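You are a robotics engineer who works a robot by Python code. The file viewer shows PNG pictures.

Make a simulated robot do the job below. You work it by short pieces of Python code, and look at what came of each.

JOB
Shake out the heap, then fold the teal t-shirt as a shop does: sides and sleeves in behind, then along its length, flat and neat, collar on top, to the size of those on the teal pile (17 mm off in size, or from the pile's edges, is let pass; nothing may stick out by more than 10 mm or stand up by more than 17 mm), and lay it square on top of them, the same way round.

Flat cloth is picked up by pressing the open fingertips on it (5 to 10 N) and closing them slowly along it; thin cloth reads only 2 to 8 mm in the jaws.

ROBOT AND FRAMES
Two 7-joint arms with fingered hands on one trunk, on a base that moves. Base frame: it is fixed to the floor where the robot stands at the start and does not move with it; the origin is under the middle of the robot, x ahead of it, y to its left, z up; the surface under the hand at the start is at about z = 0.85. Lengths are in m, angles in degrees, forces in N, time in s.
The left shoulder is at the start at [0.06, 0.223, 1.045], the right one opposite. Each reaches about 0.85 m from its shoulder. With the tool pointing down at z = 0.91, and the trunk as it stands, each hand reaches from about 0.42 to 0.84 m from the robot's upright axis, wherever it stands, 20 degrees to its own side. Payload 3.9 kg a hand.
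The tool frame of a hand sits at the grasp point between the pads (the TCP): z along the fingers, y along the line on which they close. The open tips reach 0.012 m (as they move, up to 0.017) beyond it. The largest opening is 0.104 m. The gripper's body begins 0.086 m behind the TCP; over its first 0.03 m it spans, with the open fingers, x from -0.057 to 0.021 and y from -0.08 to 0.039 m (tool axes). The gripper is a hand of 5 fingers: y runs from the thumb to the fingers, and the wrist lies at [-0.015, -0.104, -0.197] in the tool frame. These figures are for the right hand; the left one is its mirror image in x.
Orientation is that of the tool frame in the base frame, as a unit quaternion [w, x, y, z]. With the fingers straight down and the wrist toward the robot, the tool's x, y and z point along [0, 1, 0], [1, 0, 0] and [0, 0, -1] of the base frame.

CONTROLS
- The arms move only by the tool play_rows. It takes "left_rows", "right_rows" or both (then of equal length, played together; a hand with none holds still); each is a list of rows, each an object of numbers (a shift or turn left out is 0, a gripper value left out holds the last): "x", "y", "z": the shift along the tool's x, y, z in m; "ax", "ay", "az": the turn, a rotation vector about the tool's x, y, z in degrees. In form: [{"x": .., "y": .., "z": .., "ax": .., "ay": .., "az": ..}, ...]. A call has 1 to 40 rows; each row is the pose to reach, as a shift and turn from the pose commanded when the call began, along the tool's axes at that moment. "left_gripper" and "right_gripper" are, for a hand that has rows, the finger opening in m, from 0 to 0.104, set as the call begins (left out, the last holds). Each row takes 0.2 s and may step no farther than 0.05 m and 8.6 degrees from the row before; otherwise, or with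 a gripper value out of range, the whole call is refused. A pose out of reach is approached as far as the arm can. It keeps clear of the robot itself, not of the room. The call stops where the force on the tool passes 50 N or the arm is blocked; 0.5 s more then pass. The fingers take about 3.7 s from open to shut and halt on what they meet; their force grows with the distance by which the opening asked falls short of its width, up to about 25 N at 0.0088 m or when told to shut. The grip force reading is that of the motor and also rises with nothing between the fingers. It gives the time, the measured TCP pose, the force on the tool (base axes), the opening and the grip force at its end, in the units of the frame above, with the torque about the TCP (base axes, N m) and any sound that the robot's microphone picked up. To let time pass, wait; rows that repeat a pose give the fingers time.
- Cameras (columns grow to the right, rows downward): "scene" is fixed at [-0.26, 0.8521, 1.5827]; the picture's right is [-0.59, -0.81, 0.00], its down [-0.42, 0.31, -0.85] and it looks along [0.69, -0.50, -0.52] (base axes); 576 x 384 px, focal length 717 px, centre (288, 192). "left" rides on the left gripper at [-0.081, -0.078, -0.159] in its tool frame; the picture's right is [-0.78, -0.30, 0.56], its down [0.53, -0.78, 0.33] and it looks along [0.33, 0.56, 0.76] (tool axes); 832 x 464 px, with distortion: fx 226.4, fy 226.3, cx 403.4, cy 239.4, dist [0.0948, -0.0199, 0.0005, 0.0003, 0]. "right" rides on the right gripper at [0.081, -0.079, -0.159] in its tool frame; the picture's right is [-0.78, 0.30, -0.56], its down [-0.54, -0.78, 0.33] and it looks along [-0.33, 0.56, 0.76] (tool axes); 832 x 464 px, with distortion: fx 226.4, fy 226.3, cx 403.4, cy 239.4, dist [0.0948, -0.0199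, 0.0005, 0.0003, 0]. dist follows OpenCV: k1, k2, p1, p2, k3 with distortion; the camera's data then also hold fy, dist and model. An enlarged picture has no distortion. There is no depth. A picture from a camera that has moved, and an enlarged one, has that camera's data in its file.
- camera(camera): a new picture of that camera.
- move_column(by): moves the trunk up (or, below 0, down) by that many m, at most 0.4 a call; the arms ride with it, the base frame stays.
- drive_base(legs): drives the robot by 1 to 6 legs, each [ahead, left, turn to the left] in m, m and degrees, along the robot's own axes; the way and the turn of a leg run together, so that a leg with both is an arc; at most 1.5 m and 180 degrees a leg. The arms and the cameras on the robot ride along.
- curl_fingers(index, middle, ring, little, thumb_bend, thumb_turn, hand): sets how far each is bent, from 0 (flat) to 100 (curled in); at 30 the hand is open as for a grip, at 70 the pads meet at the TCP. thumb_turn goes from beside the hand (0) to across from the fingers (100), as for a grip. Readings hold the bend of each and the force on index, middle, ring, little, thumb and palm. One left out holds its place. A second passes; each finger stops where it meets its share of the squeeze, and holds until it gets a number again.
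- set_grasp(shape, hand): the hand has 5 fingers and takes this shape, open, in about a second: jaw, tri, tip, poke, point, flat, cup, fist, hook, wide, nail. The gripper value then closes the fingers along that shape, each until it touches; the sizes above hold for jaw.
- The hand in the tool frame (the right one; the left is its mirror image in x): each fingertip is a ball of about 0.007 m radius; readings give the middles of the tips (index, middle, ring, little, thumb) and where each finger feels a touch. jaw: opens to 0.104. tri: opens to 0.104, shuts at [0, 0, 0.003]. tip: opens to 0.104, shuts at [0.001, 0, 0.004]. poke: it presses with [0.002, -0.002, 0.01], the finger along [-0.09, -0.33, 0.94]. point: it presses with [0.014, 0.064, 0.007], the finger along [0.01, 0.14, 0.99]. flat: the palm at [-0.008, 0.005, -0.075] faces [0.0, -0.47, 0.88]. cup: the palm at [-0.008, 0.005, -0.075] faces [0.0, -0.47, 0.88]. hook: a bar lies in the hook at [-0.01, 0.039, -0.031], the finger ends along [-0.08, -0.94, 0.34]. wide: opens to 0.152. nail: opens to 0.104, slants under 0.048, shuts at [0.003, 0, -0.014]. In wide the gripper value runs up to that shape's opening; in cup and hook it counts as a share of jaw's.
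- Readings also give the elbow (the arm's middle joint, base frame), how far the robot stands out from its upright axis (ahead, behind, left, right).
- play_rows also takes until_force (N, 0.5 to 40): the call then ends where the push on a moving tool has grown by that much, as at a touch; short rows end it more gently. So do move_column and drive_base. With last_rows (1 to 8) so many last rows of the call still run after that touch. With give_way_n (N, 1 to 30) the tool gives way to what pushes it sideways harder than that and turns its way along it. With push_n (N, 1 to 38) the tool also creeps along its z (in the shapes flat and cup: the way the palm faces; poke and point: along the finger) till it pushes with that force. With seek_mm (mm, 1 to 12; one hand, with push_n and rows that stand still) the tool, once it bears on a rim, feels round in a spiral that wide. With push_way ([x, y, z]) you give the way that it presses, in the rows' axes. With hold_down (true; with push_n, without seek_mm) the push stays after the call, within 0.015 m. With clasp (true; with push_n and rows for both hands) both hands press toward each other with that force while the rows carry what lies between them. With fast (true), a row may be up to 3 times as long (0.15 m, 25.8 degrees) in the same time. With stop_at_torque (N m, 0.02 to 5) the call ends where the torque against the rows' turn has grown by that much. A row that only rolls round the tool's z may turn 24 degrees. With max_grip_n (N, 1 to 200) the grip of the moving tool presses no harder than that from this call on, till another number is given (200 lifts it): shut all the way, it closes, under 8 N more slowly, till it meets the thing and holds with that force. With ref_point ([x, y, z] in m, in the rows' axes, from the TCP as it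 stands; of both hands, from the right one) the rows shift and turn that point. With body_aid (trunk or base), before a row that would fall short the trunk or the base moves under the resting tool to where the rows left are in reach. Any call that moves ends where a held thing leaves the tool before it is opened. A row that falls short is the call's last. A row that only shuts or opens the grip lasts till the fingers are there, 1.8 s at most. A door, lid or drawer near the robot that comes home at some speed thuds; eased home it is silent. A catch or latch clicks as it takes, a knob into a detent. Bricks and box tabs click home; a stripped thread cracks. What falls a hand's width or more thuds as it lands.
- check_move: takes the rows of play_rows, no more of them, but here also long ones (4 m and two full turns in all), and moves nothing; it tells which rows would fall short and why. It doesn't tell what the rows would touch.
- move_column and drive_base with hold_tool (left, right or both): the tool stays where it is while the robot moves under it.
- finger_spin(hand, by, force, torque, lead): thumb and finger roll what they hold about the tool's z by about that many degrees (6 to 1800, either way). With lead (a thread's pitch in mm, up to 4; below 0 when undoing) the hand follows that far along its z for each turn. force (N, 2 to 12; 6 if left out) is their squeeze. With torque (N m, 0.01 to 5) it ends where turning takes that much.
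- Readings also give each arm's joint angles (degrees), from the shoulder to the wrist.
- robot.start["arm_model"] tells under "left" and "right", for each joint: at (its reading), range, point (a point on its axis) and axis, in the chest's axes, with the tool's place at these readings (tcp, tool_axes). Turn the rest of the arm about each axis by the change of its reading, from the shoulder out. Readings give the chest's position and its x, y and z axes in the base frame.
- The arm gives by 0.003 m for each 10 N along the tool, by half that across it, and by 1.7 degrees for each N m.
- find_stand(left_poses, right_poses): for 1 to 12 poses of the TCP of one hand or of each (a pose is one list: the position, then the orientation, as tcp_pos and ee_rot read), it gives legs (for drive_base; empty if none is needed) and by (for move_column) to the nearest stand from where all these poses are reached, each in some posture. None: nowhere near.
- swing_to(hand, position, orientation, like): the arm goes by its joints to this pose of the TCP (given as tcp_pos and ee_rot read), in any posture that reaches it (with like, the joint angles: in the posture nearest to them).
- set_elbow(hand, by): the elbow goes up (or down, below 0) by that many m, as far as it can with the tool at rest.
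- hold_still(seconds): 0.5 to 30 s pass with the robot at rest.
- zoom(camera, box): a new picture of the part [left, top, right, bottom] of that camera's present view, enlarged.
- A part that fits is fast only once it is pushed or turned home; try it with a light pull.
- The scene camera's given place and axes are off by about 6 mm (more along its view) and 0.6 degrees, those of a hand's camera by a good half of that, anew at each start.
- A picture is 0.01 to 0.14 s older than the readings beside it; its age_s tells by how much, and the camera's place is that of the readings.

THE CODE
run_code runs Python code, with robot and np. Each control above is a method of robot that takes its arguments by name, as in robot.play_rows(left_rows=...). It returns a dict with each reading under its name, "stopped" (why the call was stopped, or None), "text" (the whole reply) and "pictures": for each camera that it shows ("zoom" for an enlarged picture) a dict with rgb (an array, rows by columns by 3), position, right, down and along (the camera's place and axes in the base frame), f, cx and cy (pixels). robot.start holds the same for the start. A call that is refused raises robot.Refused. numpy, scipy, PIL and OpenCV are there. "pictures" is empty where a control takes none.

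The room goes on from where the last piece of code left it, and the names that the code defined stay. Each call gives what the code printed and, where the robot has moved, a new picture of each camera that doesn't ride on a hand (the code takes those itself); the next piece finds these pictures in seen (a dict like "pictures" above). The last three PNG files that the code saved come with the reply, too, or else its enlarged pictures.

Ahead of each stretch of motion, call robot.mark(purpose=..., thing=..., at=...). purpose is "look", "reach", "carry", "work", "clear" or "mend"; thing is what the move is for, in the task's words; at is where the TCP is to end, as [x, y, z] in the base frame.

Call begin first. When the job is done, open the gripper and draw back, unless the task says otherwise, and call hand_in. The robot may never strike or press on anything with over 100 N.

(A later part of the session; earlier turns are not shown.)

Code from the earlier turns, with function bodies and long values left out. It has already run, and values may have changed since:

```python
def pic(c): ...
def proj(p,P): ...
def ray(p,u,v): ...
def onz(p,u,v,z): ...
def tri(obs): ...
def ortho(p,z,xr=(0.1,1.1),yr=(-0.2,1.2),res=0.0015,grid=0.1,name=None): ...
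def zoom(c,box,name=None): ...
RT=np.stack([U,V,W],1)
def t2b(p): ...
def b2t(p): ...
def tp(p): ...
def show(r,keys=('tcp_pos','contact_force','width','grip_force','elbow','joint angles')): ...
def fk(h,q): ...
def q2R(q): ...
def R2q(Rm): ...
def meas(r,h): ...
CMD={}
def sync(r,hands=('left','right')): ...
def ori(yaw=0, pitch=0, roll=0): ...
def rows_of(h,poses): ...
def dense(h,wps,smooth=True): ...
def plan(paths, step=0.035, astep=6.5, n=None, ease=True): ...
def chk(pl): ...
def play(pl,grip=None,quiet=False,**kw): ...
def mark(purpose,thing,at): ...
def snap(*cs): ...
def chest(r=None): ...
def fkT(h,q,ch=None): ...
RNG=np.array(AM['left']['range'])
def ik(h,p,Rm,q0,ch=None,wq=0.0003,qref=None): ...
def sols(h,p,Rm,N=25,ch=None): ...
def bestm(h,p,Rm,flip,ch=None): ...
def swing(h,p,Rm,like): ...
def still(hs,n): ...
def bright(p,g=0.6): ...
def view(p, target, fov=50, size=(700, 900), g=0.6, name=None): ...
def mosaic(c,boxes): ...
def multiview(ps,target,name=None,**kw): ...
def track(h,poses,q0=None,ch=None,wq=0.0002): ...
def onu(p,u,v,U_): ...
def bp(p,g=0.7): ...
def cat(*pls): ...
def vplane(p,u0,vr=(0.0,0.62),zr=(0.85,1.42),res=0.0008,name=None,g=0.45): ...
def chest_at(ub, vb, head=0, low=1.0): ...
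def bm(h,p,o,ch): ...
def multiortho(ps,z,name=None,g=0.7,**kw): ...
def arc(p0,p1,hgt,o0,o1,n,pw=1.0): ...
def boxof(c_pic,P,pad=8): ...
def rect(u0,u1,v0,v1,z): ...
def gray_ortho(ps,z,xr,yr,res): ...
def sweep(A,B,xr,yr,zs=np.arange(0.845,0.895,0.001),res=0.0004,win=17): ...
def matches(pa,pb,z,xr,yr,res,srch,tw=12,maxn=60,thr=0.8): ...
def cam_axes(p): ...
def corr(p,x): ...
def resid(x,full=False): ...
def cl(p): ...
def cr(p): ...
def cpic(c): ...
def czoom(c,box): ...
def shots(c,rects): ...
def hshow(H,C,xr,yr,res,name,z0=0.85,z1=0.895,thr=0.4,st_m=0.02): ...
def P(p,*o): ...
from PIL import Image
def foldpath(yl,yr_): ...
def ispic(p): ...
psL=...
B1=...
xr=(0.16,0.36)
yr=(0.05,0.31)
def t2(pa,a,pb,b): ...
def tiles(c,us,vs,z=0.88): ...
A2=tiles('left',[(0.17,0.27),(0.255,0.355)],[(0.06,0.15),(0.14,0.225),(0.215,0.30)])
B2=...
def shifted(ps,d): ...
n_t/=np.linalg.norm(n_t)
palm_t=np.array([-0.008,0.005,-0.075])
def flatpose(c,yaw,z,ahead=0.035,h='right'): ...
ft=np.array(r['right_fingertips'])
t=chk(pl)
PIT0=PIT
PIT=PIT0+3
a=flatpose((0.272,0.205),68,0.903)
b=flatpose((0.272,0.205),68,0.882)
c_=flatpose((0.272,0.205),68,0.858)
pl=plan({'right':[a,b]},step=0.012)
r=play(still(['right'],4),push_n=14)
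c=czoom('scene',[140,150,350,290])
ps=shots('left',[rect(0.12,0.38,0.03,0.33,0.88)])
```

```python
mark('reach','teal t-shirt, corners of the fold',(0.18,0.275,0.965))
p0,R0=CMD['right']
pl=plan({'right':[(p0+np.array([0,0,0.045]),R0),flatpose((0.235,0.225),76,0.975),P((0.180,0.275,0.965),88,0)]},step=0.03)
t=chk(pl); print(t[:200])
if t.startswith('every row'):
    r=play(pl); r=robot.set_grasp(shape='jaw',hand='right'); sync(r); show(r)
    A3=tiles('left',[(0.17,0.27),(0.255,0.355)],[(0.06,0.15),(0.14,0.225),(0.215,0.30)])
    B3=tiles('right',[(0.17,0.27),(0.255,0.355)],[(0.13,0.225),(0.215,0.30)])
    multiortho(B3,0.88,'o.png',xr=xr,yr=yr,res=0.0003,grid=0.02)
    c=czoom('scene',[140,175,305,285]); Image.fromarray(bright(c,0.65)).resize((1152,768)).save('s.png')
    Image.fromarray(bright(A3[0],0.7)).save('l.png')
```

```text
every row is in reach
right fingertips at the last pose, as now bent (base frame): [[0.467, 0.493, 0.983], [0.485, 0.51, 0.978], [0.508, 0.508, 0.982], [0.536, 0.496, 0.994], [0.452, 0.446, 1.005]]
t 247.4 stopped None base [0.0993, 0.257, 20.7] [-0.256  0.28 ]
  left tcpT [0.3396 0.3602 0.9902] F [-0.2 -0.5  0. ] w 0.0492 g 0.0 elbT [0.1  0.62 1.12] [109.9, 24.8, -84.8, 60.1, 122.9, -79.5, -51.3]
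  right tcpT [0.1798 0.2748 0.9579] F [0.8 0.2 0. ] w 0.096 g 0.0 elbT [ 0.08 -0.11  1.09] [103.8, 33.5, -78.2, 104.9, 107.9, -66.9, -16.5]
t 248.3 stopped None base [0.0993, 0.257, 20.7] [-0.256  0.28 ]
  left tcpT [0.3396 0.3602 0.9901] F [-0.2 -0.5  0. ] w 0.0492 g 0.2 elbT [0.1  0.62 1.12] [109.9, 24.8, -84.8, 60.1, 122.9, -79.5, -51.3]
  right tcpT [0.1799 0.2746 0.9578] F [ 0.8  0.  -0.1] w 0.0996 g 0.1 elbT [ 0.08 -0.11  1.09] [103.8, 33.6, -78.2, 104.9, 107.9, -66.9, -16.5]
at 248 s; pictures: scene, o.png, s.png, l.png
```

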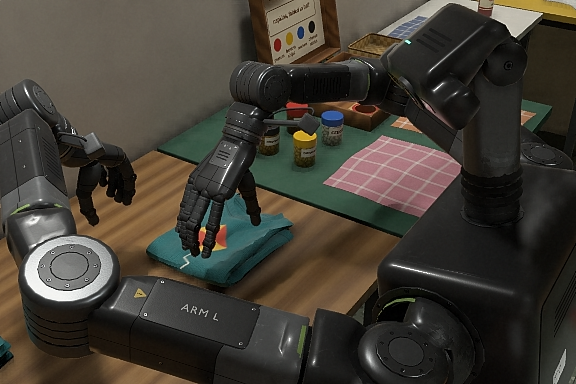

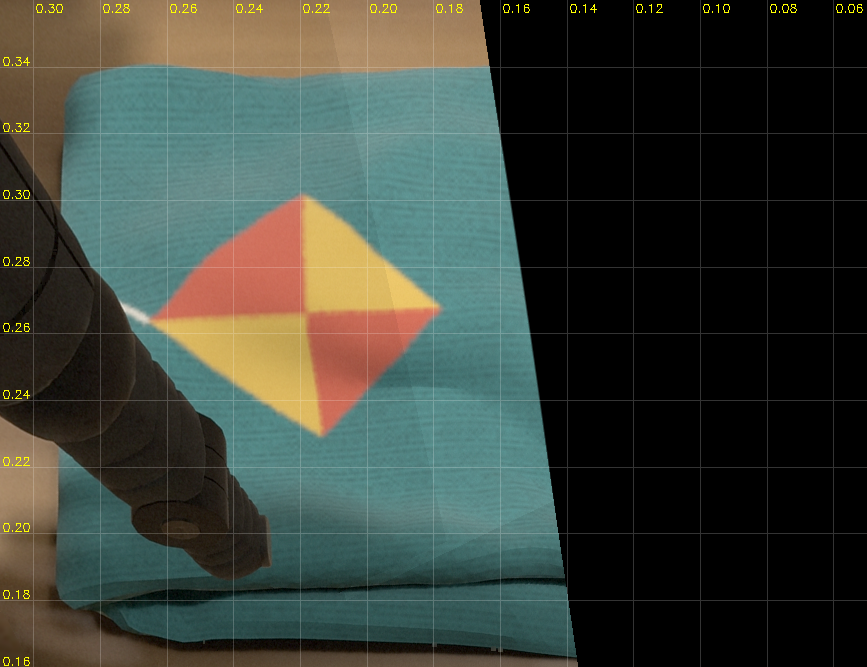

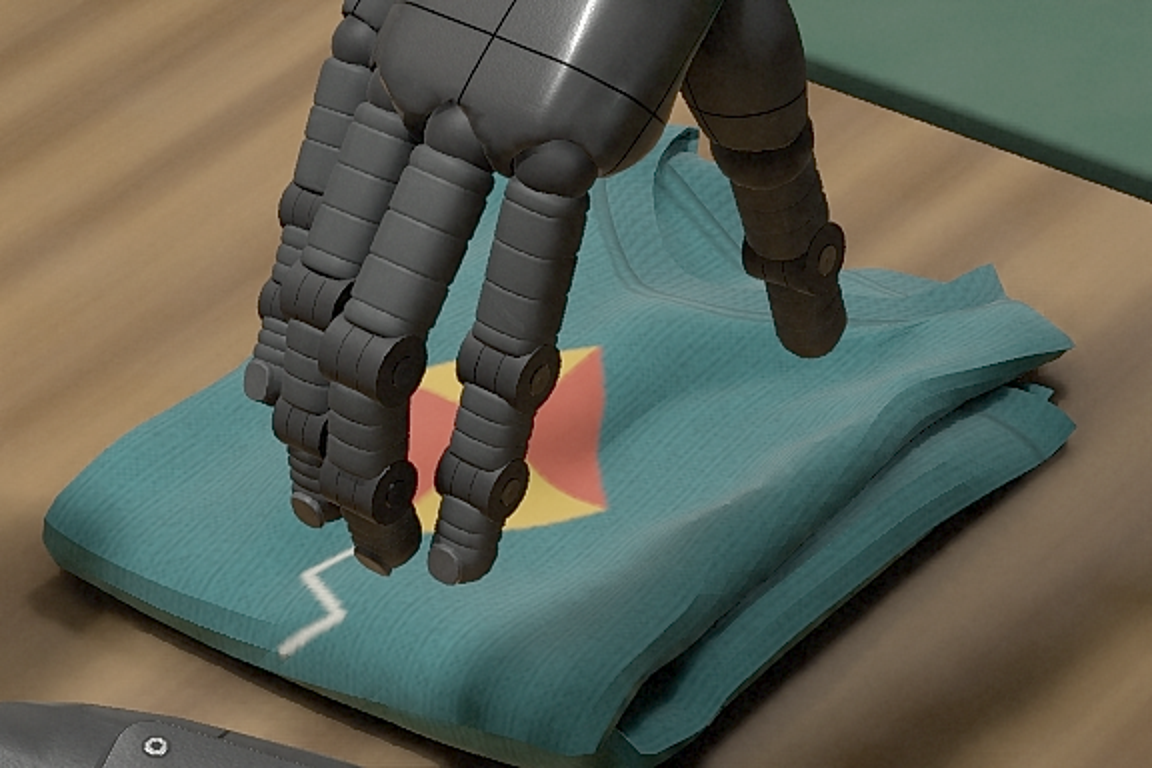

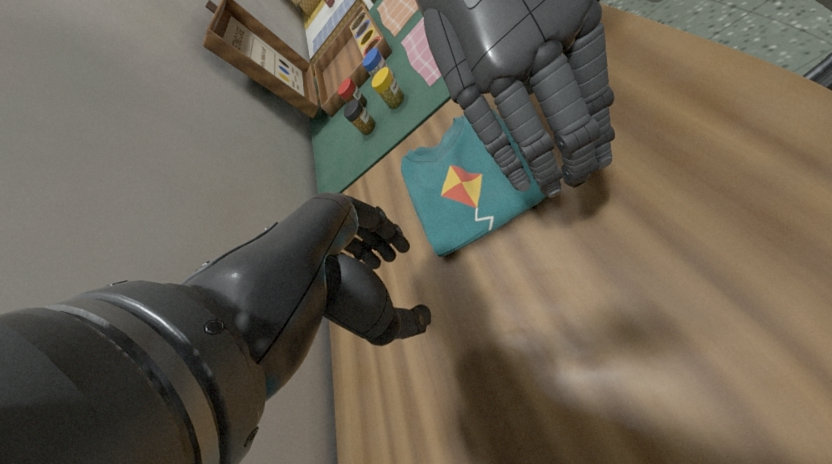

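```python
def bestoff(A,B,xr2,yr2,zs_,axis=(0,1,0),rng=np.arange(-0.007,0.0031,0.001)):
    sc=[sweep(A,shifted(B,np.array(axis)*d),xr2,yr2,zs=zs_,res=0.0004,win=19)[1].mean() for d in rng]
    k=int(np.argmax(sc)); d=rng[k]
    if 0<k<len(rng)-1: d=d+0.5*(sc[k-1]-sc[k+1])/(sc[k-1]-2*sc[k]+sc[k+1])*(rng[1]-rng[0])
    print('offset',round(d,4),np.round(sc,2)); return np.array(axis)*d
d=bestoff(A3,B3,(0.235,0.31),(0.175,0.255),np.arange(0.865,0.898,0.001))
H,C=sweep(A3,shifted(B3,d),(0.16,0.36),(0.13,0.31),zs=np.arange(0.862,0.898,0.0005),res=0.00025,win=31)
hshow(H,C,(0.16,0.36),(0.13,0.31),0.00025,'h.png',z0=0.86,z1=0.9,thr=0.2,st_m=0.012)
H_,C_=sweep(A3,shifted(B3,d),(0.352,0.39),(0.19,0.27),zs=np.arange(0.84,0.865,0.0005),res=0.0005,win=41); m=C_>0.3; print(m.mean().round(2),np.percentile(H_[m],[25,50,75]) if m.any() else None)
multiortho(A3,0.875,'o.png',xr=(0.15,0.37),yr=(0.04,0.32),res=0.0003,grid=0.02)
```

```text
offset -0.0022 [0.42 0.48 0.55 0.62 0.67 0.7  0.62 0.53 0.46 0.42 0.41]
0.23 [0.8535 0.8595 0.862 ]
at 248 s; pictures: h.png, o.png
```

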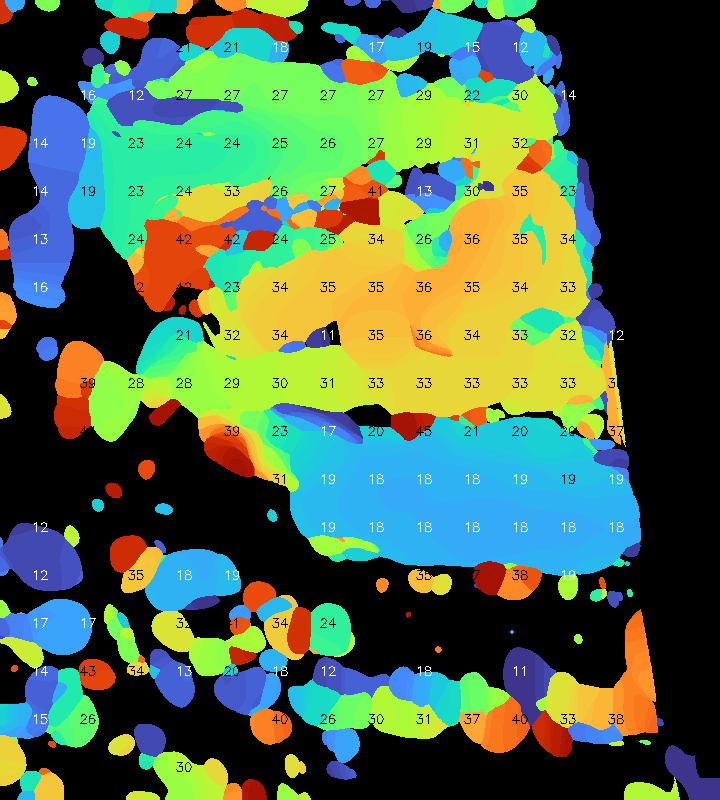

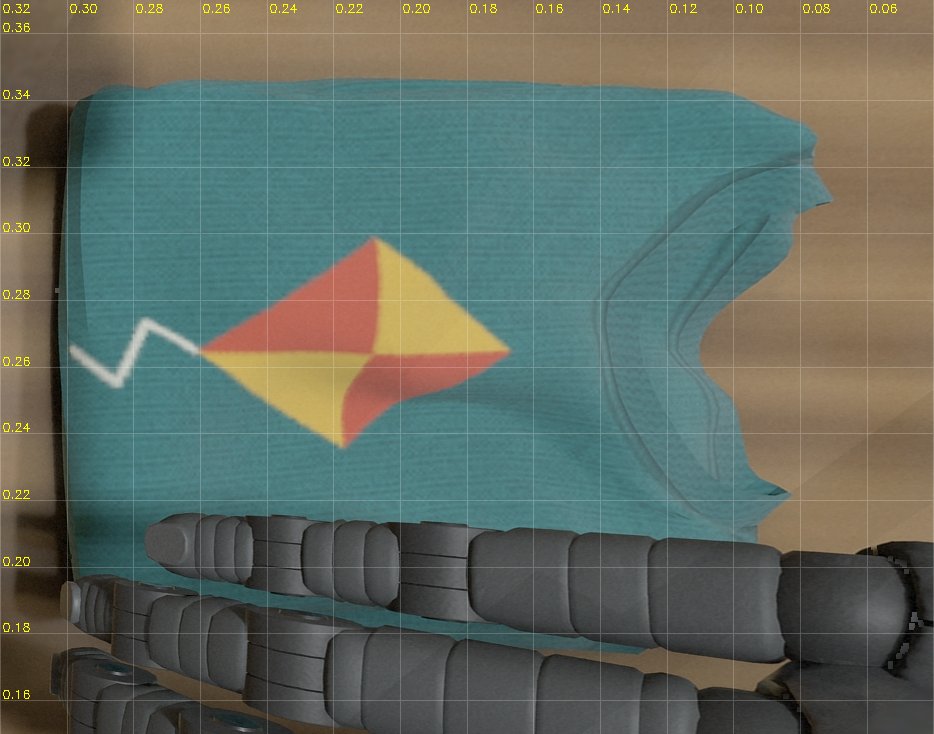

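```python
print(robot.start['arm_model']['left'] if False else '')
ax=np.array([np.cos(np.radians(101.5)),np.sin(np.radians(101.5)),0]); lat=np.array([ax[1],-ax[0],0])
FM=np.array([0.392,0.779,0.0])
hl=FM+0.066*lat-0.012*ax+[0,0,0.905]; hr=FM-0.066*lat-0.012*ax+[0,0,0.905]
print(hl,hr)
def pose7(p,R): return [float(x) for x in t2b(p)]+[float(x) for x in R2q(RT@R)]
for yl,yr_ in [(-76,99),(-60,80),(-45,70),(-30,60)]:
    fs=robot.find_stand(left_poses=[pose7(hl,ori(yl,0))],right_poses=[pose7(hr,ori(yr_,0))])
    print(yl,yr_,fs['text'][:300] if isinstance(fs,dict) else fs)
```

```text
[0.4591 0.7804 0.905 ] [0.3297 0.7541 0.905 ]
-76 99 legs: None
by: None
-60 80 legs: [[0.15, 0.15, 0.0]]
by: 0.0
-45 70 legs: [[0.15, 0.15, 0.0]]
by: 0.0
-30 60 legs: [[0.15, 0.15, 0.0], [0.0, 0.0, 15.0]]
by: 0.0
at 248 s; pictures: scene
```

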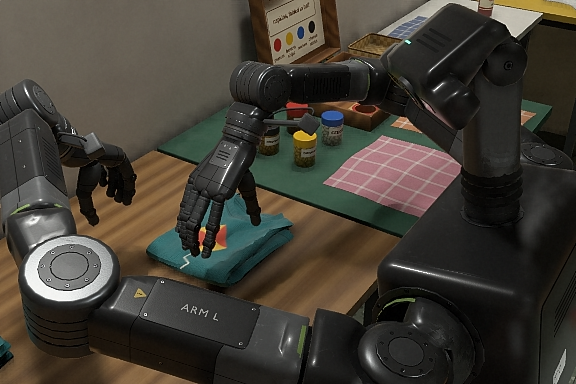

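```python
for ub in (-0.256,-0.21,-0.17):
  for head in (0,12,24):
    for low in (1.0,1.5):
        ch=chest_at(ub,0.43,head,low)
        print(ub,head,low,'L',[(y,bm('left',hl,(y,0),ch)[0]) for y in (-76,-60,-45,-30,-10)],'R',[(y,bm('right',hr,(y,0),ch)[0]) for y in (99,85,70,55)])
S0=cpic('scene'); c=czoom('scene',[330,170,576,384]); Image.fromarray(bright(c,0.5)).save('s.png')
zr=czoom('right',[0,0,330,400]); Image.fromarray(bright(zr,0.55)).save('r.png')
```

```text
-0.256 0 1.0 L [(-76, -99), (-60, -99), (-45, 5), (-30, 37), (-10, 51)] R [(99, -99), (85, -99), (70, -99), (55, -99)]
-0.256 0 1.5 L [(-76, -99), (-60, -99), (-45, 24), (-30, 39), (-10, 44)] R [(99, -99), (85, -99), (70, -99), (55, -99)]
-0.256 12 1.0 L [(-76, -99), (-60, -99), (-45, -99), (-30, -99), (-10, 22)] R [(99, -99), (85, -99), (70, -99), (55, 4)]
-0.256 12 1.5 L [(-76, -99), (-60, -99), (-45, -99), (-30, -99), (-10, 32)] R [(99, -99), (85, -99), (70, 3), (55, 6)]
-0.256 24 1.0 L [(-76, -99), (-60, -99), (-45, -99), (-30, -99), (-10, -99)] R [(99, 18), (85, 25), (70, 28), (55, 28)]
-0.256 24 1.5 L [(-76, -99), (-60, -99), (-45, -99), (-30, -99), (-10, -99)] R [(99, 21), (85, 26), (70, 29), (55, 29)]
-0.21 0 1.0 L [(-76, -99), (-60, 30), (-45, 40), (-30, 47), (-10, 53)] R [(99, -99), (85, -99), (70, -99), (55, -99)]
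-0.21 0 1.5 L [(-76, -99), (-60, 23), (-45, 33), (-30, 40), (-10, 43)] R [(99, -99), (85, -99), (70, -99), (55, -99)]
-0.21 12 1.0 L [(-76, -99), (-60, -99), (-45, 11), (-30, 38), (-10, 52)] R [(99, -99), (85, 6), (70, 10), (55, 11)]
-0.21 12 1.5 L [(-76, -99), (-60, -99), (-45, 26), (-30, 40), (-10, 44)] R [(99, 3), (85, 8), (70, 12), (55, 12)]
-0.21 24 1.0 L [(-76, -99), (-60, -99), (-45, -99), (-30, -99), (-10, 19)] R [(99, 26), (85, 30), (70, 31), (55, 30)]
-0.21 24 1.5 L [(-76, -99), (-60, -99), (-45, -99), (-30, -99), (-10, 28)] R [(99, 27), (85, 30), (70, 31), (55, 31)]
-0.17 0 1.0 L [(-76, 22), (-60, 33), (-45, 42), (-30, 49), (-10, 53)] R [(99, -99), (85, -99), (70, -99), (55, -99)]
-0.17 0 1.5 L [(-76, 15), (-60, 25), (-45, 34), (-30, 41), (-10, 42)] R [(99, -99), (85, -99), (70, -99), (55, -99)]
-0.17 12 1.0 L [(-76, -99), (-60, 27), (-45, 38), (-30, 47), (-10, 53)] R [(99, 7), (85, 12), (70, 14), (55, 13)]
-0.17 12 1.5 L [(-76, -99), (-60, 24), (-45, 33), (-30, 40), (-10, 43)] R [(99, 9), (85, 13), (70, 14), (55, 13)]
-0.17 24 1.0 L [(-76, -99), (-60, -99), (-45, -99), (-30, 32), (-10, 38)] R [(99, 30), (85, 32), (70, 32), (55, 31)]
-0.17 24 1.5 L [(-76, -99), (-60, -99), (-45, 16), (-30, 36), (-10, 40)] R [(99, 30), (85, 31), (70, 32), (55, 31)]
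at 248 s; pictures: s.png, r.png
```

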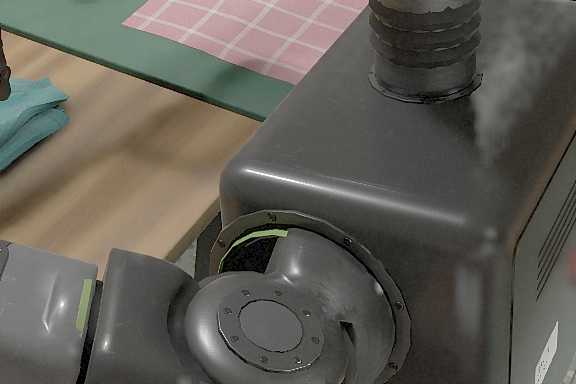

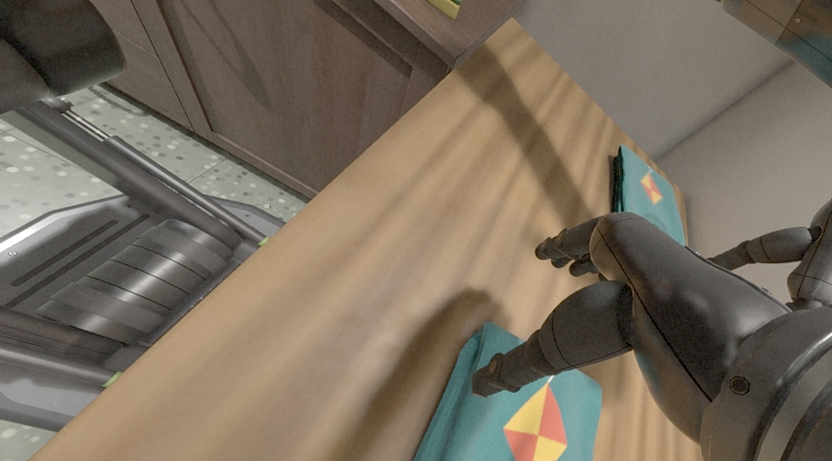

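```python
print('chest top corners',[onz(S0,*p,z).round(3) for p in [(424,243),(480,178)] for z in (1.12,1.14)])
for px in [(122,70),(95,0),(75,92),(0,113)]:
    print(px,[onz(zr,*px,z).round(3) for z in (0.95,0.88,0.84,0.80,0.75)])
print('base edge',[onz(zr,*p,z).round(3) for p in [(215,197),(100,197),(0,232)] for z in (0.2,0.25)])
print('cabinet foot',[onz(zr,*p,0.0).round(3) for p in [(310,198),(215,150),(130,103)]], 'door corner',onz(zr,415,65,0.70).round(3),'top',onz(zr,447,66,0.85).round(3),onz(zr,350,0,0.85).round(3))
for ub,vb,head in [(-0.17,0.42,12),(-0.15,0.42,14),(-0.15,0.41,16),(-0.13,0.42,14),(-0.17,0.44,12)]:
    ch=chest_at(ub,vb,head,1.0)
    print(ub,vb,head,'L',[(y,bm('left',hl,(y,0),ch)[0]) for y in (-76,-68,-60)],'R',[(y,bm('right',hr,(y,0),ch)[0]) for y in (99,85,70)], bm('right',hr,(85,0),ch)[1])
print(RNG)
```

```text
chest top corners [array([-0.155,  0.342,  1.12 ]), array([-0.165,  0.369,  1.14 ]), array([-0.156,  0.172,  1.12 ]), array([-0.166,  0.206,  1.14 ])]
(122, 70) [array([-0.053,  0.285,  0.95 ]), array([-0.116,  0.324,  0.88 ]), array([-0.152,  0.346,  0.84 ]), array([-0.188,  0.369,  0.8  ]), array([-0.232,  0.396,  0.75 ])]
(95, 0) [array([-0.084,  0.31 ,  0.95 ]), array([-0.159,  0.359,  0.88 ]), array([-0.202,  0.387,  0.84 ]), array([-0.245,  0.416,  0.8  ]), array([-0.299,  0.451,  0.75 ])]
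(75, 92) [array([-0.052,  0.265,  0.95 ]), array([-0.113,  0.295,  0.88 ]), array([-0.149,  0.312,  0.84 ]), array([-0.184,  0.33 ,  0.8  ]), array([-0.229,  0.352,  0.75 ])]
(0, 113) [array([-0.054,  0.243,  0.95 ]), array([-0.116,  0.264,  0.88 ]), array([-0.152,  0.277,  0.84 ]), array([-0.188,  0.289,  0.8  ]), array([-0.233,  0.304,  0.75 ])]
base edge [array([-0.388,  0.522,  0.2  ]), array([-0.362,  0.504,  0.25 ]), array([-0.513,  0.404,  0.2  ]), array([-0.48 ,  0.393,  0.25 ]), array([-0.543,  0.272,  0.2  ]), array([-0.508,  0.268,  0.25 ])]
cabinet foot [array([-0.318,  0.755,  0.   ]), array([-0.6  ,  0.735,  0.   ]), array([-0.816,  0.732,  0.   ])] door corner [-0.108  0.786  0.7  ] top [-0.01   0.619  0.85 ] [-0.131  0.589  0.85 ]
-0.17 0.42 12 L [(-76, -99), (-68, -99), (-60, 23)] R [(99, 4), (85, 10), (70, 11)] [105. -13. -87.  46. 101. -59. -15.]
-0.15 0.42 14 L [(-76, -99), (-68, 18), (-60, 29)] R [(99, 12), (85, 15), (70, 16)] [103.  -8. -83.  56.  93. -60.  -7.]
-0.15 0.41 16 L [(-76, -99), (-68, -99), (-60, 23)] R [(99, 12), (85, 16), (70, 16)] [102.  -7. -81.  56.  91. -61.  -6.]
-0.13 0.42 14 L [(-76, 19), (-68, 25), (-60, 31)] R [(99, 13), (85, 16), (70, 16)] [102.  -7. -82.  62.  90. -61.  -2.]
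-0.17 0.44 12 L [(-76, -99), (-68, 6), (-60, 30)] R [(99, 10), (85, 14), (70, 16)] [103.  -9. -82.  54.  95. -61. -12.]
[[ -66.  170.]
 [ -23.  147.]
 [-147.  147.]
 [   2.  144.]
 [-164.  164.]
 [-115.  115.]
 [-172.  172.]]
at 248 s; pictures: none, as the robot has not moved
```

```python
print(zr['rgb'].shape,zr['position'])
Image.fromarray(bright(B1[0],0.55)).save('r.png')
Image.fromarray(bright(B3[0],0.55)).save('r2.png')
multiortho([B3[0]],0.85,'o.png',g=0.5,xr=(-0.45,0.25),yr=(0.3,1.2),res=0.001,grid=0.1)
```

```text
(461, 832, 3) [0.095  0.1926 1.1156]
at 248 s; pictures: r.png, r2.png, o.png
```

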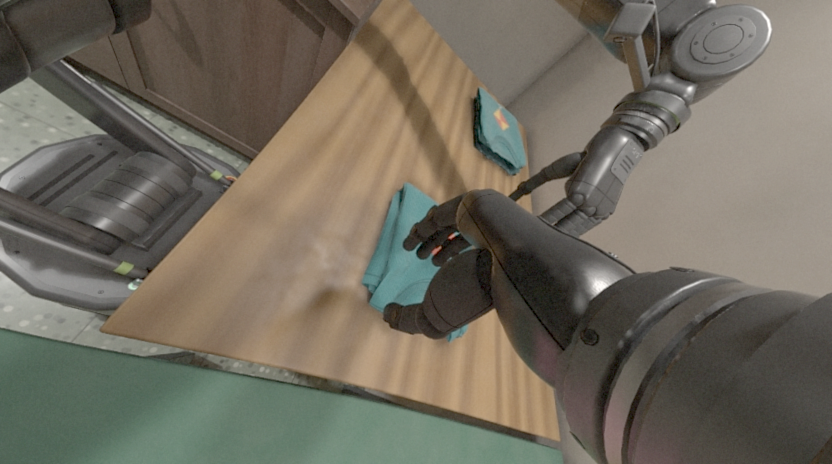

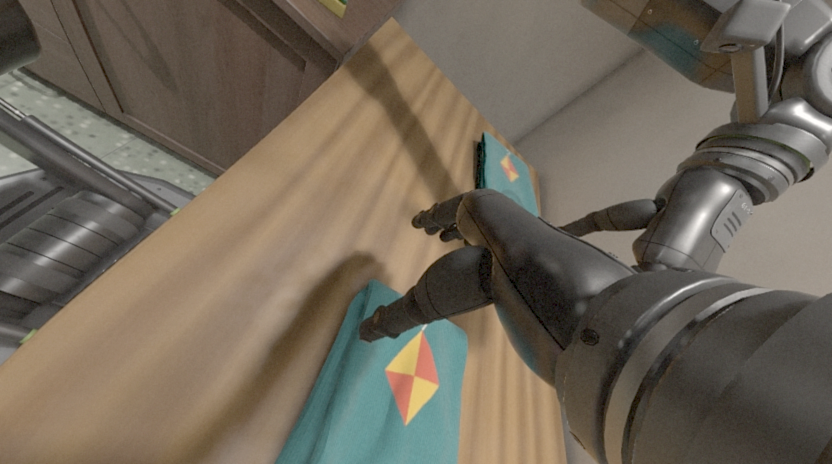

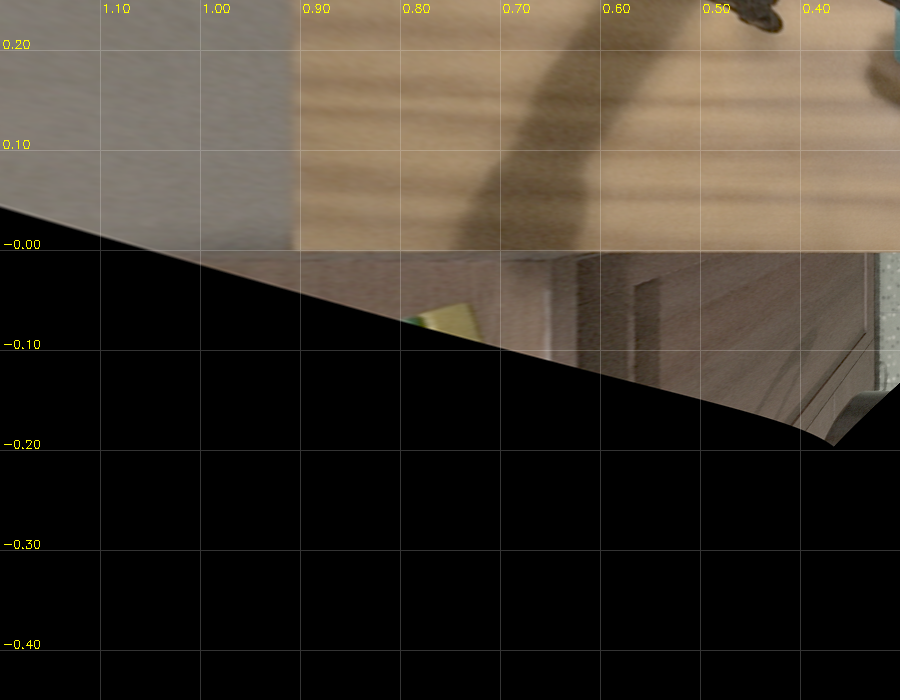

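```python
PL_=(0.320,0.281);PR_=(0.198,0.281)
pl=plan({'left':[P((0.327,0.305,0.94),-78,0),P((*PL_,0.900),-72,0)],'right':[P((0.19,0.279,0.935),79,0),P((*PR_,0.900),72,0)]},step=0.013)
t=chk(cat(pl,{'left':[P((*PL_,0.865),-72,0)],'right':[P((*PR_,0.865),72,0)]})); print(len(pl['left']),t[:100])
# the carry, in the arm model
ch=chest_at(-0.15,0.43,12,1.0)
for c0 in [(0.411,0.631),(0.403,0.70),(0.394,0.767),(0.392,0.785)]:
    c3=np.array([*c0,0.925]); print(c0,bm('left',c3+0.061*lat,(-60.5,0),ch),bm('right',c3-0.061*lat,(83.5,0),ch))
if t.startswith('every row'):
    mark('reach','teal t-shirt, corners of the fold',(0.259,0.281,0.865))
    r=play(pl,grip={'left':0.04,'right':0.04})
    print(r['left_fingertips'],r['right_fingertips'])
    ps=shots('left',[rect(0.16,0.37,0.22,0.33,0.875)]); Image.fromarray(bright(ps[-1],0.65)).save('l.png')
    ps=shots('right',[rect(0.15,0.28,0.22,0.33,0.875)]); Image.fromarray(bright(ps[-1],0.65)).save('r.png')
```

```text
12 every row is in reach
left fingertips at the last pose, as now bent (base frame): [[0.653, 0.432, 0.
(0.411, 0.631) (37, array([ 99.,  20., -68.,  53., 100., -78., -41.])) (38, array([101.,  15., -77.,  83.,  92., -66.,  -4.]))
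(0.403, 0.7) (35, array([100.,  26., -71.,  51., 105., -80., -49.])) (26, array([105.,   3., -82.,  71.,  94., -62.,  -4.]))
(0.394, 0.767) (29, array([ 98.,  29., -64.,  44., 102., -86., -57.])) (13, array([107., -10., -85.,  55.,  98., -60.,  -8.]))
(0.392, 0.785) (27, array([ 98.,  29., -62.,  41., 100., -88., -60.])) (9, array([106., -14., -83.,  49.,  96., -62.,  -9.]))
t 251.9 stopped None base [0.0993, 0.257, 20.7] [-0.256  0.28 ]
  left tcpT [0.3197 0.2797 0.8997] F [ 0.  -0.5  0.2] w 0.0402 g 0.1 elbT [0.11 0.62 1.09] [105.6, 23.4, -93.2, 77.7, 108.8, -55.8, -21.9]
  right tcpT [0.1977 0.2805 0.9003] F [ 0.4  0.2 -0.2] w 0.0402 g 0.1 elbT [ 0.08 -0.11  1.07] [100.7, 34.3, -84.6, 109.2, 91.1, -58.5, 3.7]
[[-0.0068, 0.0269, 0.0045], [0.0114, 0.0275, 0.0041], [0.0268, 0.0284, 0.0002], [0.0426, 0.0304, -0.0124], [-0.0005, -0.0285, 0.0026]] [[0.0056, 0.0266, 0.0039], [-0.0111, 0.028, 0.0038], [-0.0273, 0.0278, 0.0001], [-0.0431, 0.0304, -0.012], [-0.0007, -0.0273, 0.0027]]
at 252 s; pictures: scene, l.png, r.png
```

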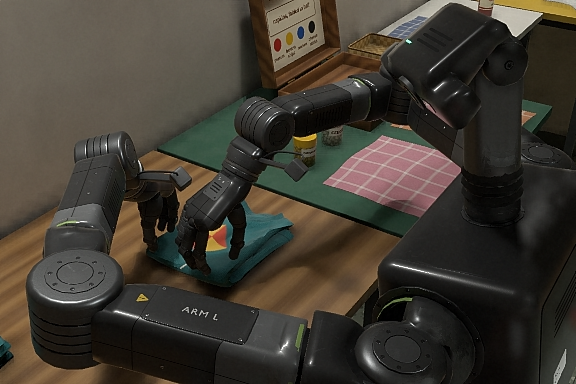

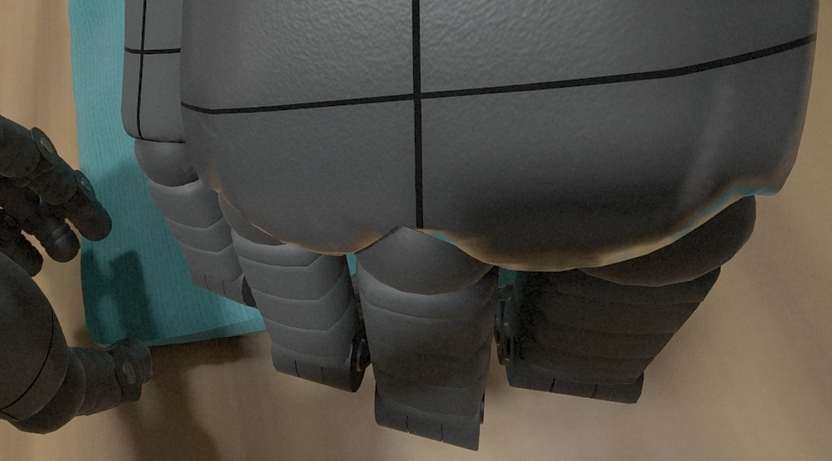

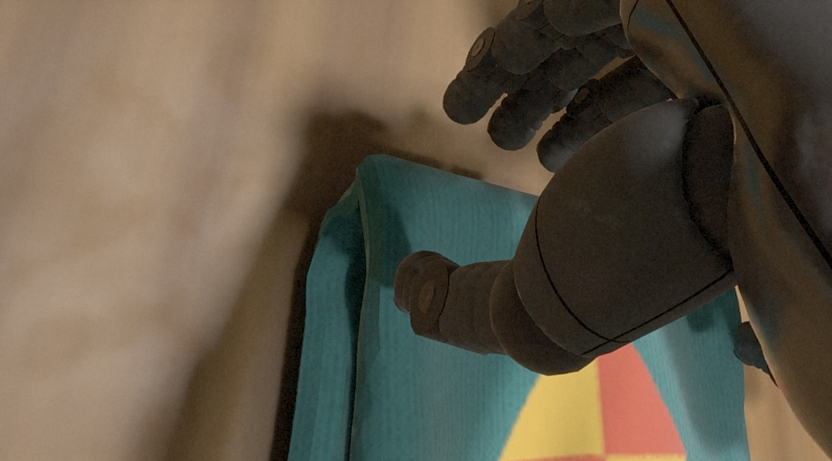

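```python
pl=plan({'left':[P((0.322,0.281,0.869),-72,0)],'right':[P((0.201,0.281,0.869),72,0)]},step=0.011)
r=play(pl)
r=play(still(['left','right'],4),push_n=6)
r=play(still(['left','right'],5),grip={'left':0.0,'right':0.0},push_n=6,max_grip_n=10)
print(r['left_fingertips'],r['right_fingertips'])
ps=shots('left',[rect(0.26,0.37,0.22,0.33,0.87)]); Image.fromarray(bright(ps[-1],0.6)).save('l.png')
ps=shots('right',[rect(0.15,0.26,0.20,0.33,0.87)]); Image.fromarray(bright(ps[-1],0.6)).save('r.png')
c=czoom('scene',[130,175,305,295]); Image.fromarray(bright(c,0.65)).resize((1152,768)).save('s.png')
```

```text
t 253.4 stopped None base [0.0993, 0.257, 20.7] [-0.256  0.28 ]
  left tcpT [0.3213 0.2801 0.8697] F [-0.  -0.4  2.4] w 0.0402 g 0.1 elbT [0.11 0.62 1.08] [103.5, 23.4, -95.1, 77.8, 108.0, -52.6, -23.0]
  right tcpT [0.2007 0.2806 0.8691] F [0.5 0.5 1.1] w 0.0402 g 0.1 elbT [ 0.08 -0.11  1.06] [98.6, 34.3, -87.7, 109.0, 88.3, -55.1, 3.2]
left off target by [-0.0003 -0.0012 -0.0005]
right off target by [-0.0003  0.     -0.0013]
t 254.4 stopped None base [0.0993, 0.257, 20.7] [-0.256  0.28 ]
  left tcpT [0.3217 0.2798 0.8685] F [-0.2 -0.7  5.1] w 0.0396 g 0.1 elbT [0.11 0.62 1.08] [103.1, 23.4, -95.0, 77.5, 108.0, -52.5, -23.3]
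  right tcpT [0.2007 0.281  0.8677] F [1.1 1.2 5.3] w 0.039 g 0.1 elbT [ 0.08 -0.11  1.06] [98.4, 34.2, -87.7, 108.8, 88.1, -55.0, 3.2]
left off target by [-0.0004 -0.      0.0006]
right off target by [ 0.0001 -0.0003  0.0006]
t 257.7 stopped None base [0.0993, 0.257, 20.7] [-0.256  0.28 ]
  left tcpT [0.3212 0.2797 0.8691] F [-1.2 -0.2  6.2] w 0.0 g 9.8 elbT [0.11 0.62 1.08] [103.2, 23.3, -95.0, 77.5, 108.0, -52.7, -23.2]
  right tcpT [0.2008 0.2807 0.8683] F [1.5 0.1 6. ] w 0.0 g 9.4 elbT [ 0.08 -0.11  1.06] [98.4, 34.2, -87.6, 108.8, 88.1, -55.1, 3.1]
[[-0.0056, 0.0092, 0.0043], [0.0114, 0.0066, 0.0046], [0.0275, 0.001, -0.0004], [0.043, 0.0034, -0.0116], [-0.0006, -0.0105, 0.0043]] [[0.0055, 0.0004, 0.0038], [-0.011, 0.0009, 0.0051], [-0.0282, 0.0028, 0.0009], [-0.0438, 0.0009, -0.012], [-0.0014, -0.0188, 0.0031]]
at 258 s; pictures: scene, l.png, r.png, s.png
```

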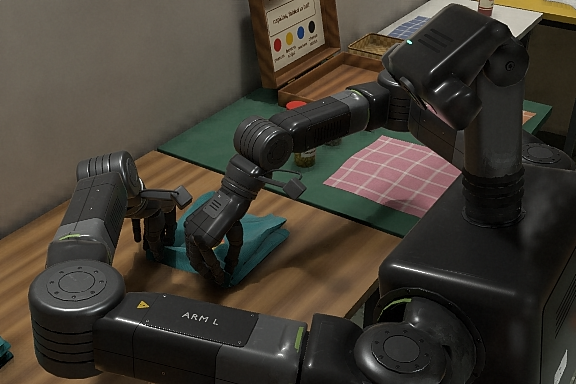

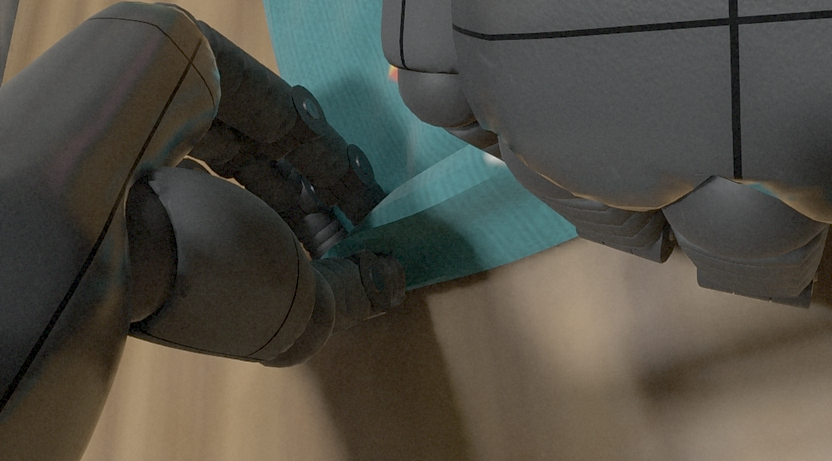

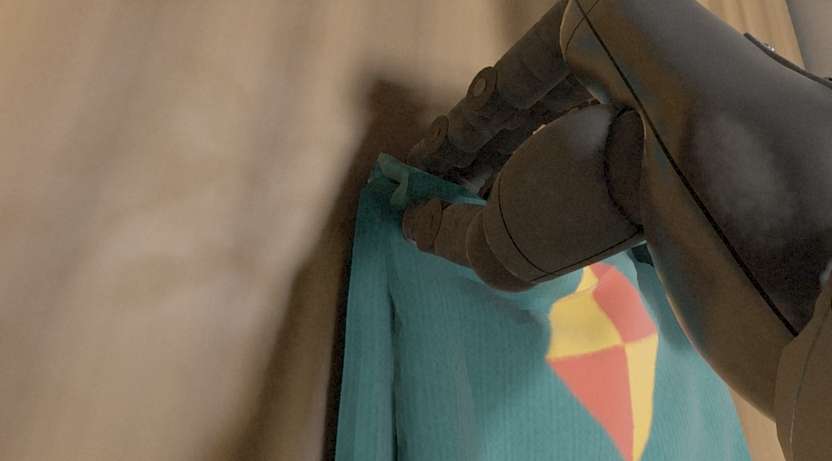

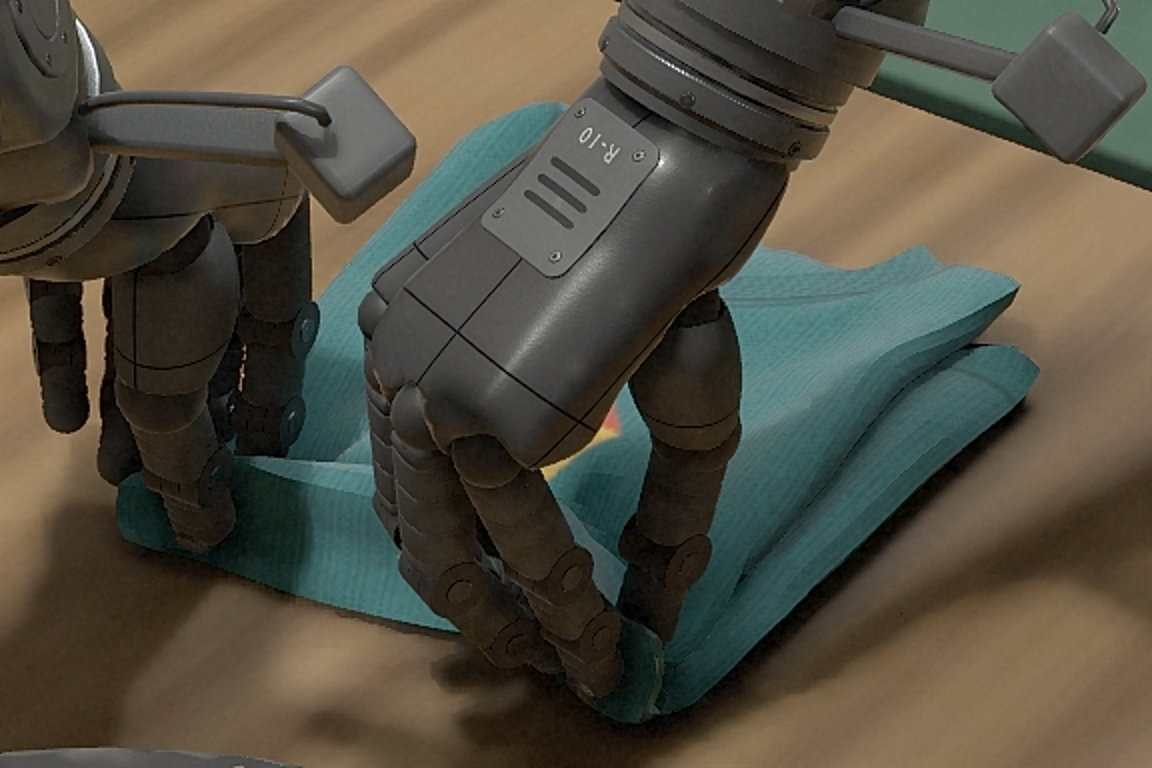

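```python
def both(c,z,head=90,yl=-72,yr_=72,half=0.061):
    l=np.array([np.sin(np.radians(head)),-np.cos(np.radians(head)),0]); c3=np.array([c[0],c[1],z])
    return P(c3+half*l,yl,0),P(c3-half*l,yr_,0)
def bpath(ws,**kw):
    b=[both(*w) for w in ws]; return plan({'left':[x[0] for x in b],'right':[x[1] for x in b]},**kw)
mark('carry','teal t-shirt',(0.394,0.767,0.90))
pl=bpath([((0.264,0.288),0.886,90,-72,72),((0.29,0.315),0.902,86,-74,70),((0.335,0.36),0.912,84,-75,68)],step=0.016)
t=chk(pl); print(t[:100])
if t.startswith('every row'):
    r=play(pl); sync(r)
    print(r['left_fingertips'],r['right_fingertips'])
    Image.fromarray(bright(cpic('left'),0.65)).save('l.png'); Image.fromarray(bright(cpic('right'),0.65)).save('r.png')
    S=shots('scene',[rect(0.18,0.44,0.1,0.42,0.87)]); Image.fromarray(bright(S[-1],0.65)).resize((1152,768)).save('s.png')
```

```text
every row is in reach
left fingertips at the last pose, as now bent (base frame): [[0.684, 0.546, 0.
t 260.4 stopped None base [0.0993, 0.257, 20.7] [-0.256  0.28 ]
  left tcpT [0.3962 0.3539 0.9092] F [-1.7 -0.6 -0.1] w 0.0 g 10.5 elbT [0.11 0.6  1.08] [102.6, 19.7, -86.2, 50.6, 116.2, -69.8, -47.5]
  right tcpT [0.2743 0.3668 0.9093] F [ 2.3  0.3 -0.3] w 0.0 g 10.7 elbT [ 0.12 -0.01  1.08] [102.3, 15.5, -85.4, 84.1, 92.3, -58.8, 0.6]
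[[-0.0067, 0.0085, 0.0033], [0.0114, 0.0066, 0.0046], [0.0275, 0.001, -0.0004], [0.043, 0.0034, -0.0116], [-0.0007, -0.0104, 0.0035]] [[0.0055, 0.0004, 0.0038], [-0.0117, 0.0018, 0.006], [-0.0282, 0.0028, 0.0009], [-0.0438, 0.0009, -0.012], [-0.0014, -0.0188, 0.0031]]
at 261 s; pictures: scene, l.png, r.png, s.png
```

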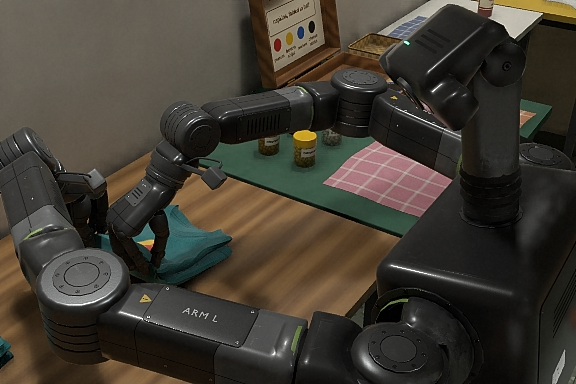

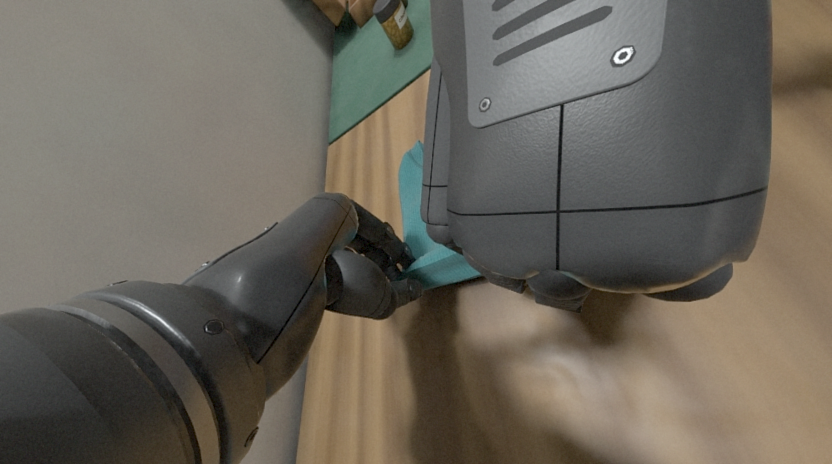

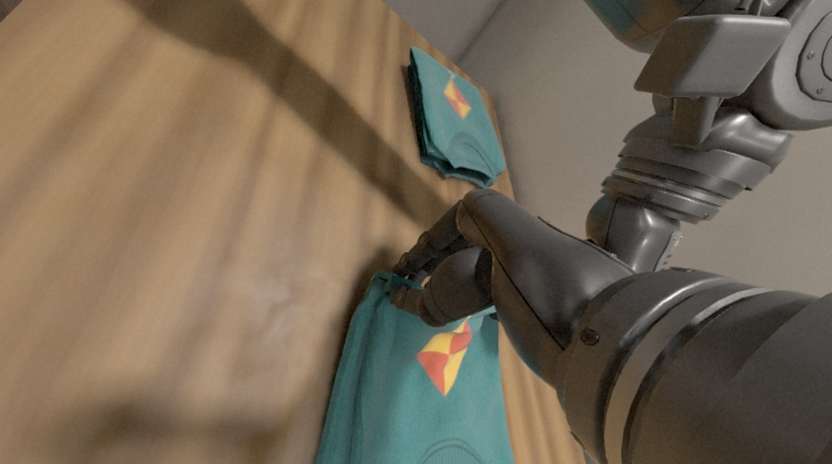

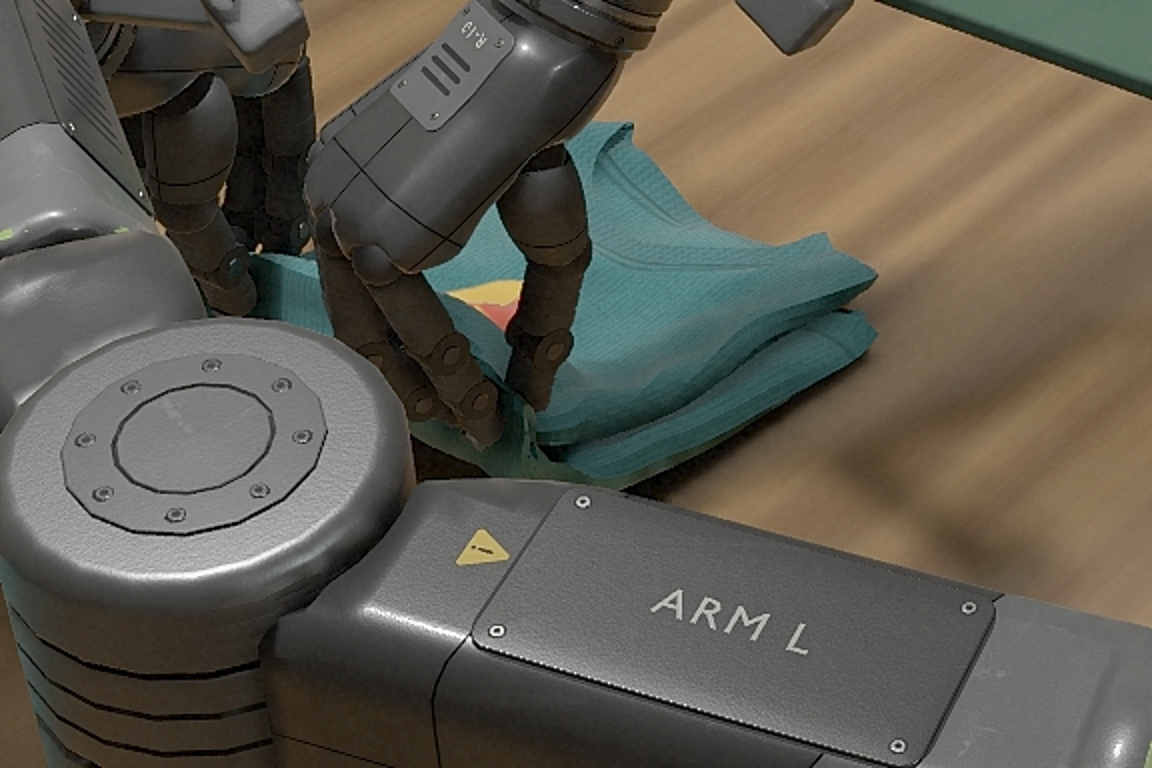

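```python
B4=shots('right',[rect(0.29,0.54,0.53,0.80,0.875)])
r=robot.drive_base(legs=[[0.104,0.15,0.0]]); sync(r); show(r); print(r['text'][:300])
B5=shots('right',[rect(0.29,0.54,0.53,0.80,0.875),rect(0.30,0.54,0.33,0.53,0.87)])
Image.fromarray(bright(B5[0],0.65)).save('r.png')
S=shots('scene',[rect(0.28,0.54,0.25,0.55,0.87)]); Image.fromarray(bright(S[-1],0.65)).resize((1152,768)).save('s.png')
multiortho(B4,0.885,'o.png',xr=(0.28,0.55),yr=(0.52,0.82),res=0.00035,grid=0.02)
```

```text
t 262.7 stopped None base [0.1438, 0.4342, 20.8] [-0.152  0.43 ]
  left tcpT [0.5006 0.5039 0.9094] F [-1.4 -0.6 -0.1] w 0.0 g 10.1 elbT [0.22 0.75 1.08] [102.6, 19.7, -86.3, 50.7, 116.1, -69.8, -47.4]
  right tcpT [0.379  0.5168 0.9095] F [ 1.6 -0.2 -0.4] w 0.0 g 9.6 elbT [0.22 0.14 1.08] [102.4, 15.7, -85.5, 84.5, 91.8, -58.5, 1.4]
t: 262.7
left_tcp_pos: [0.7282, 0.7343, 0.9094]
left_ee_rot: [0.001, 0.952, 0.307, -0.003]
left_contact_force: [-1.1, -1.1, -0.1]
left_wrist_torque: [0.05, 0.02, 0.0]
left_width: 0.0
left_grip_force: 10.1
left_shape: jaw
left_bend: [68.0, 69.0, 71.0, 71.0, 70.0, 100.0]
left_finger forces: [0.1, 0.0,
at 263 s; pictures: scene, r.png, s.png, o.png
```

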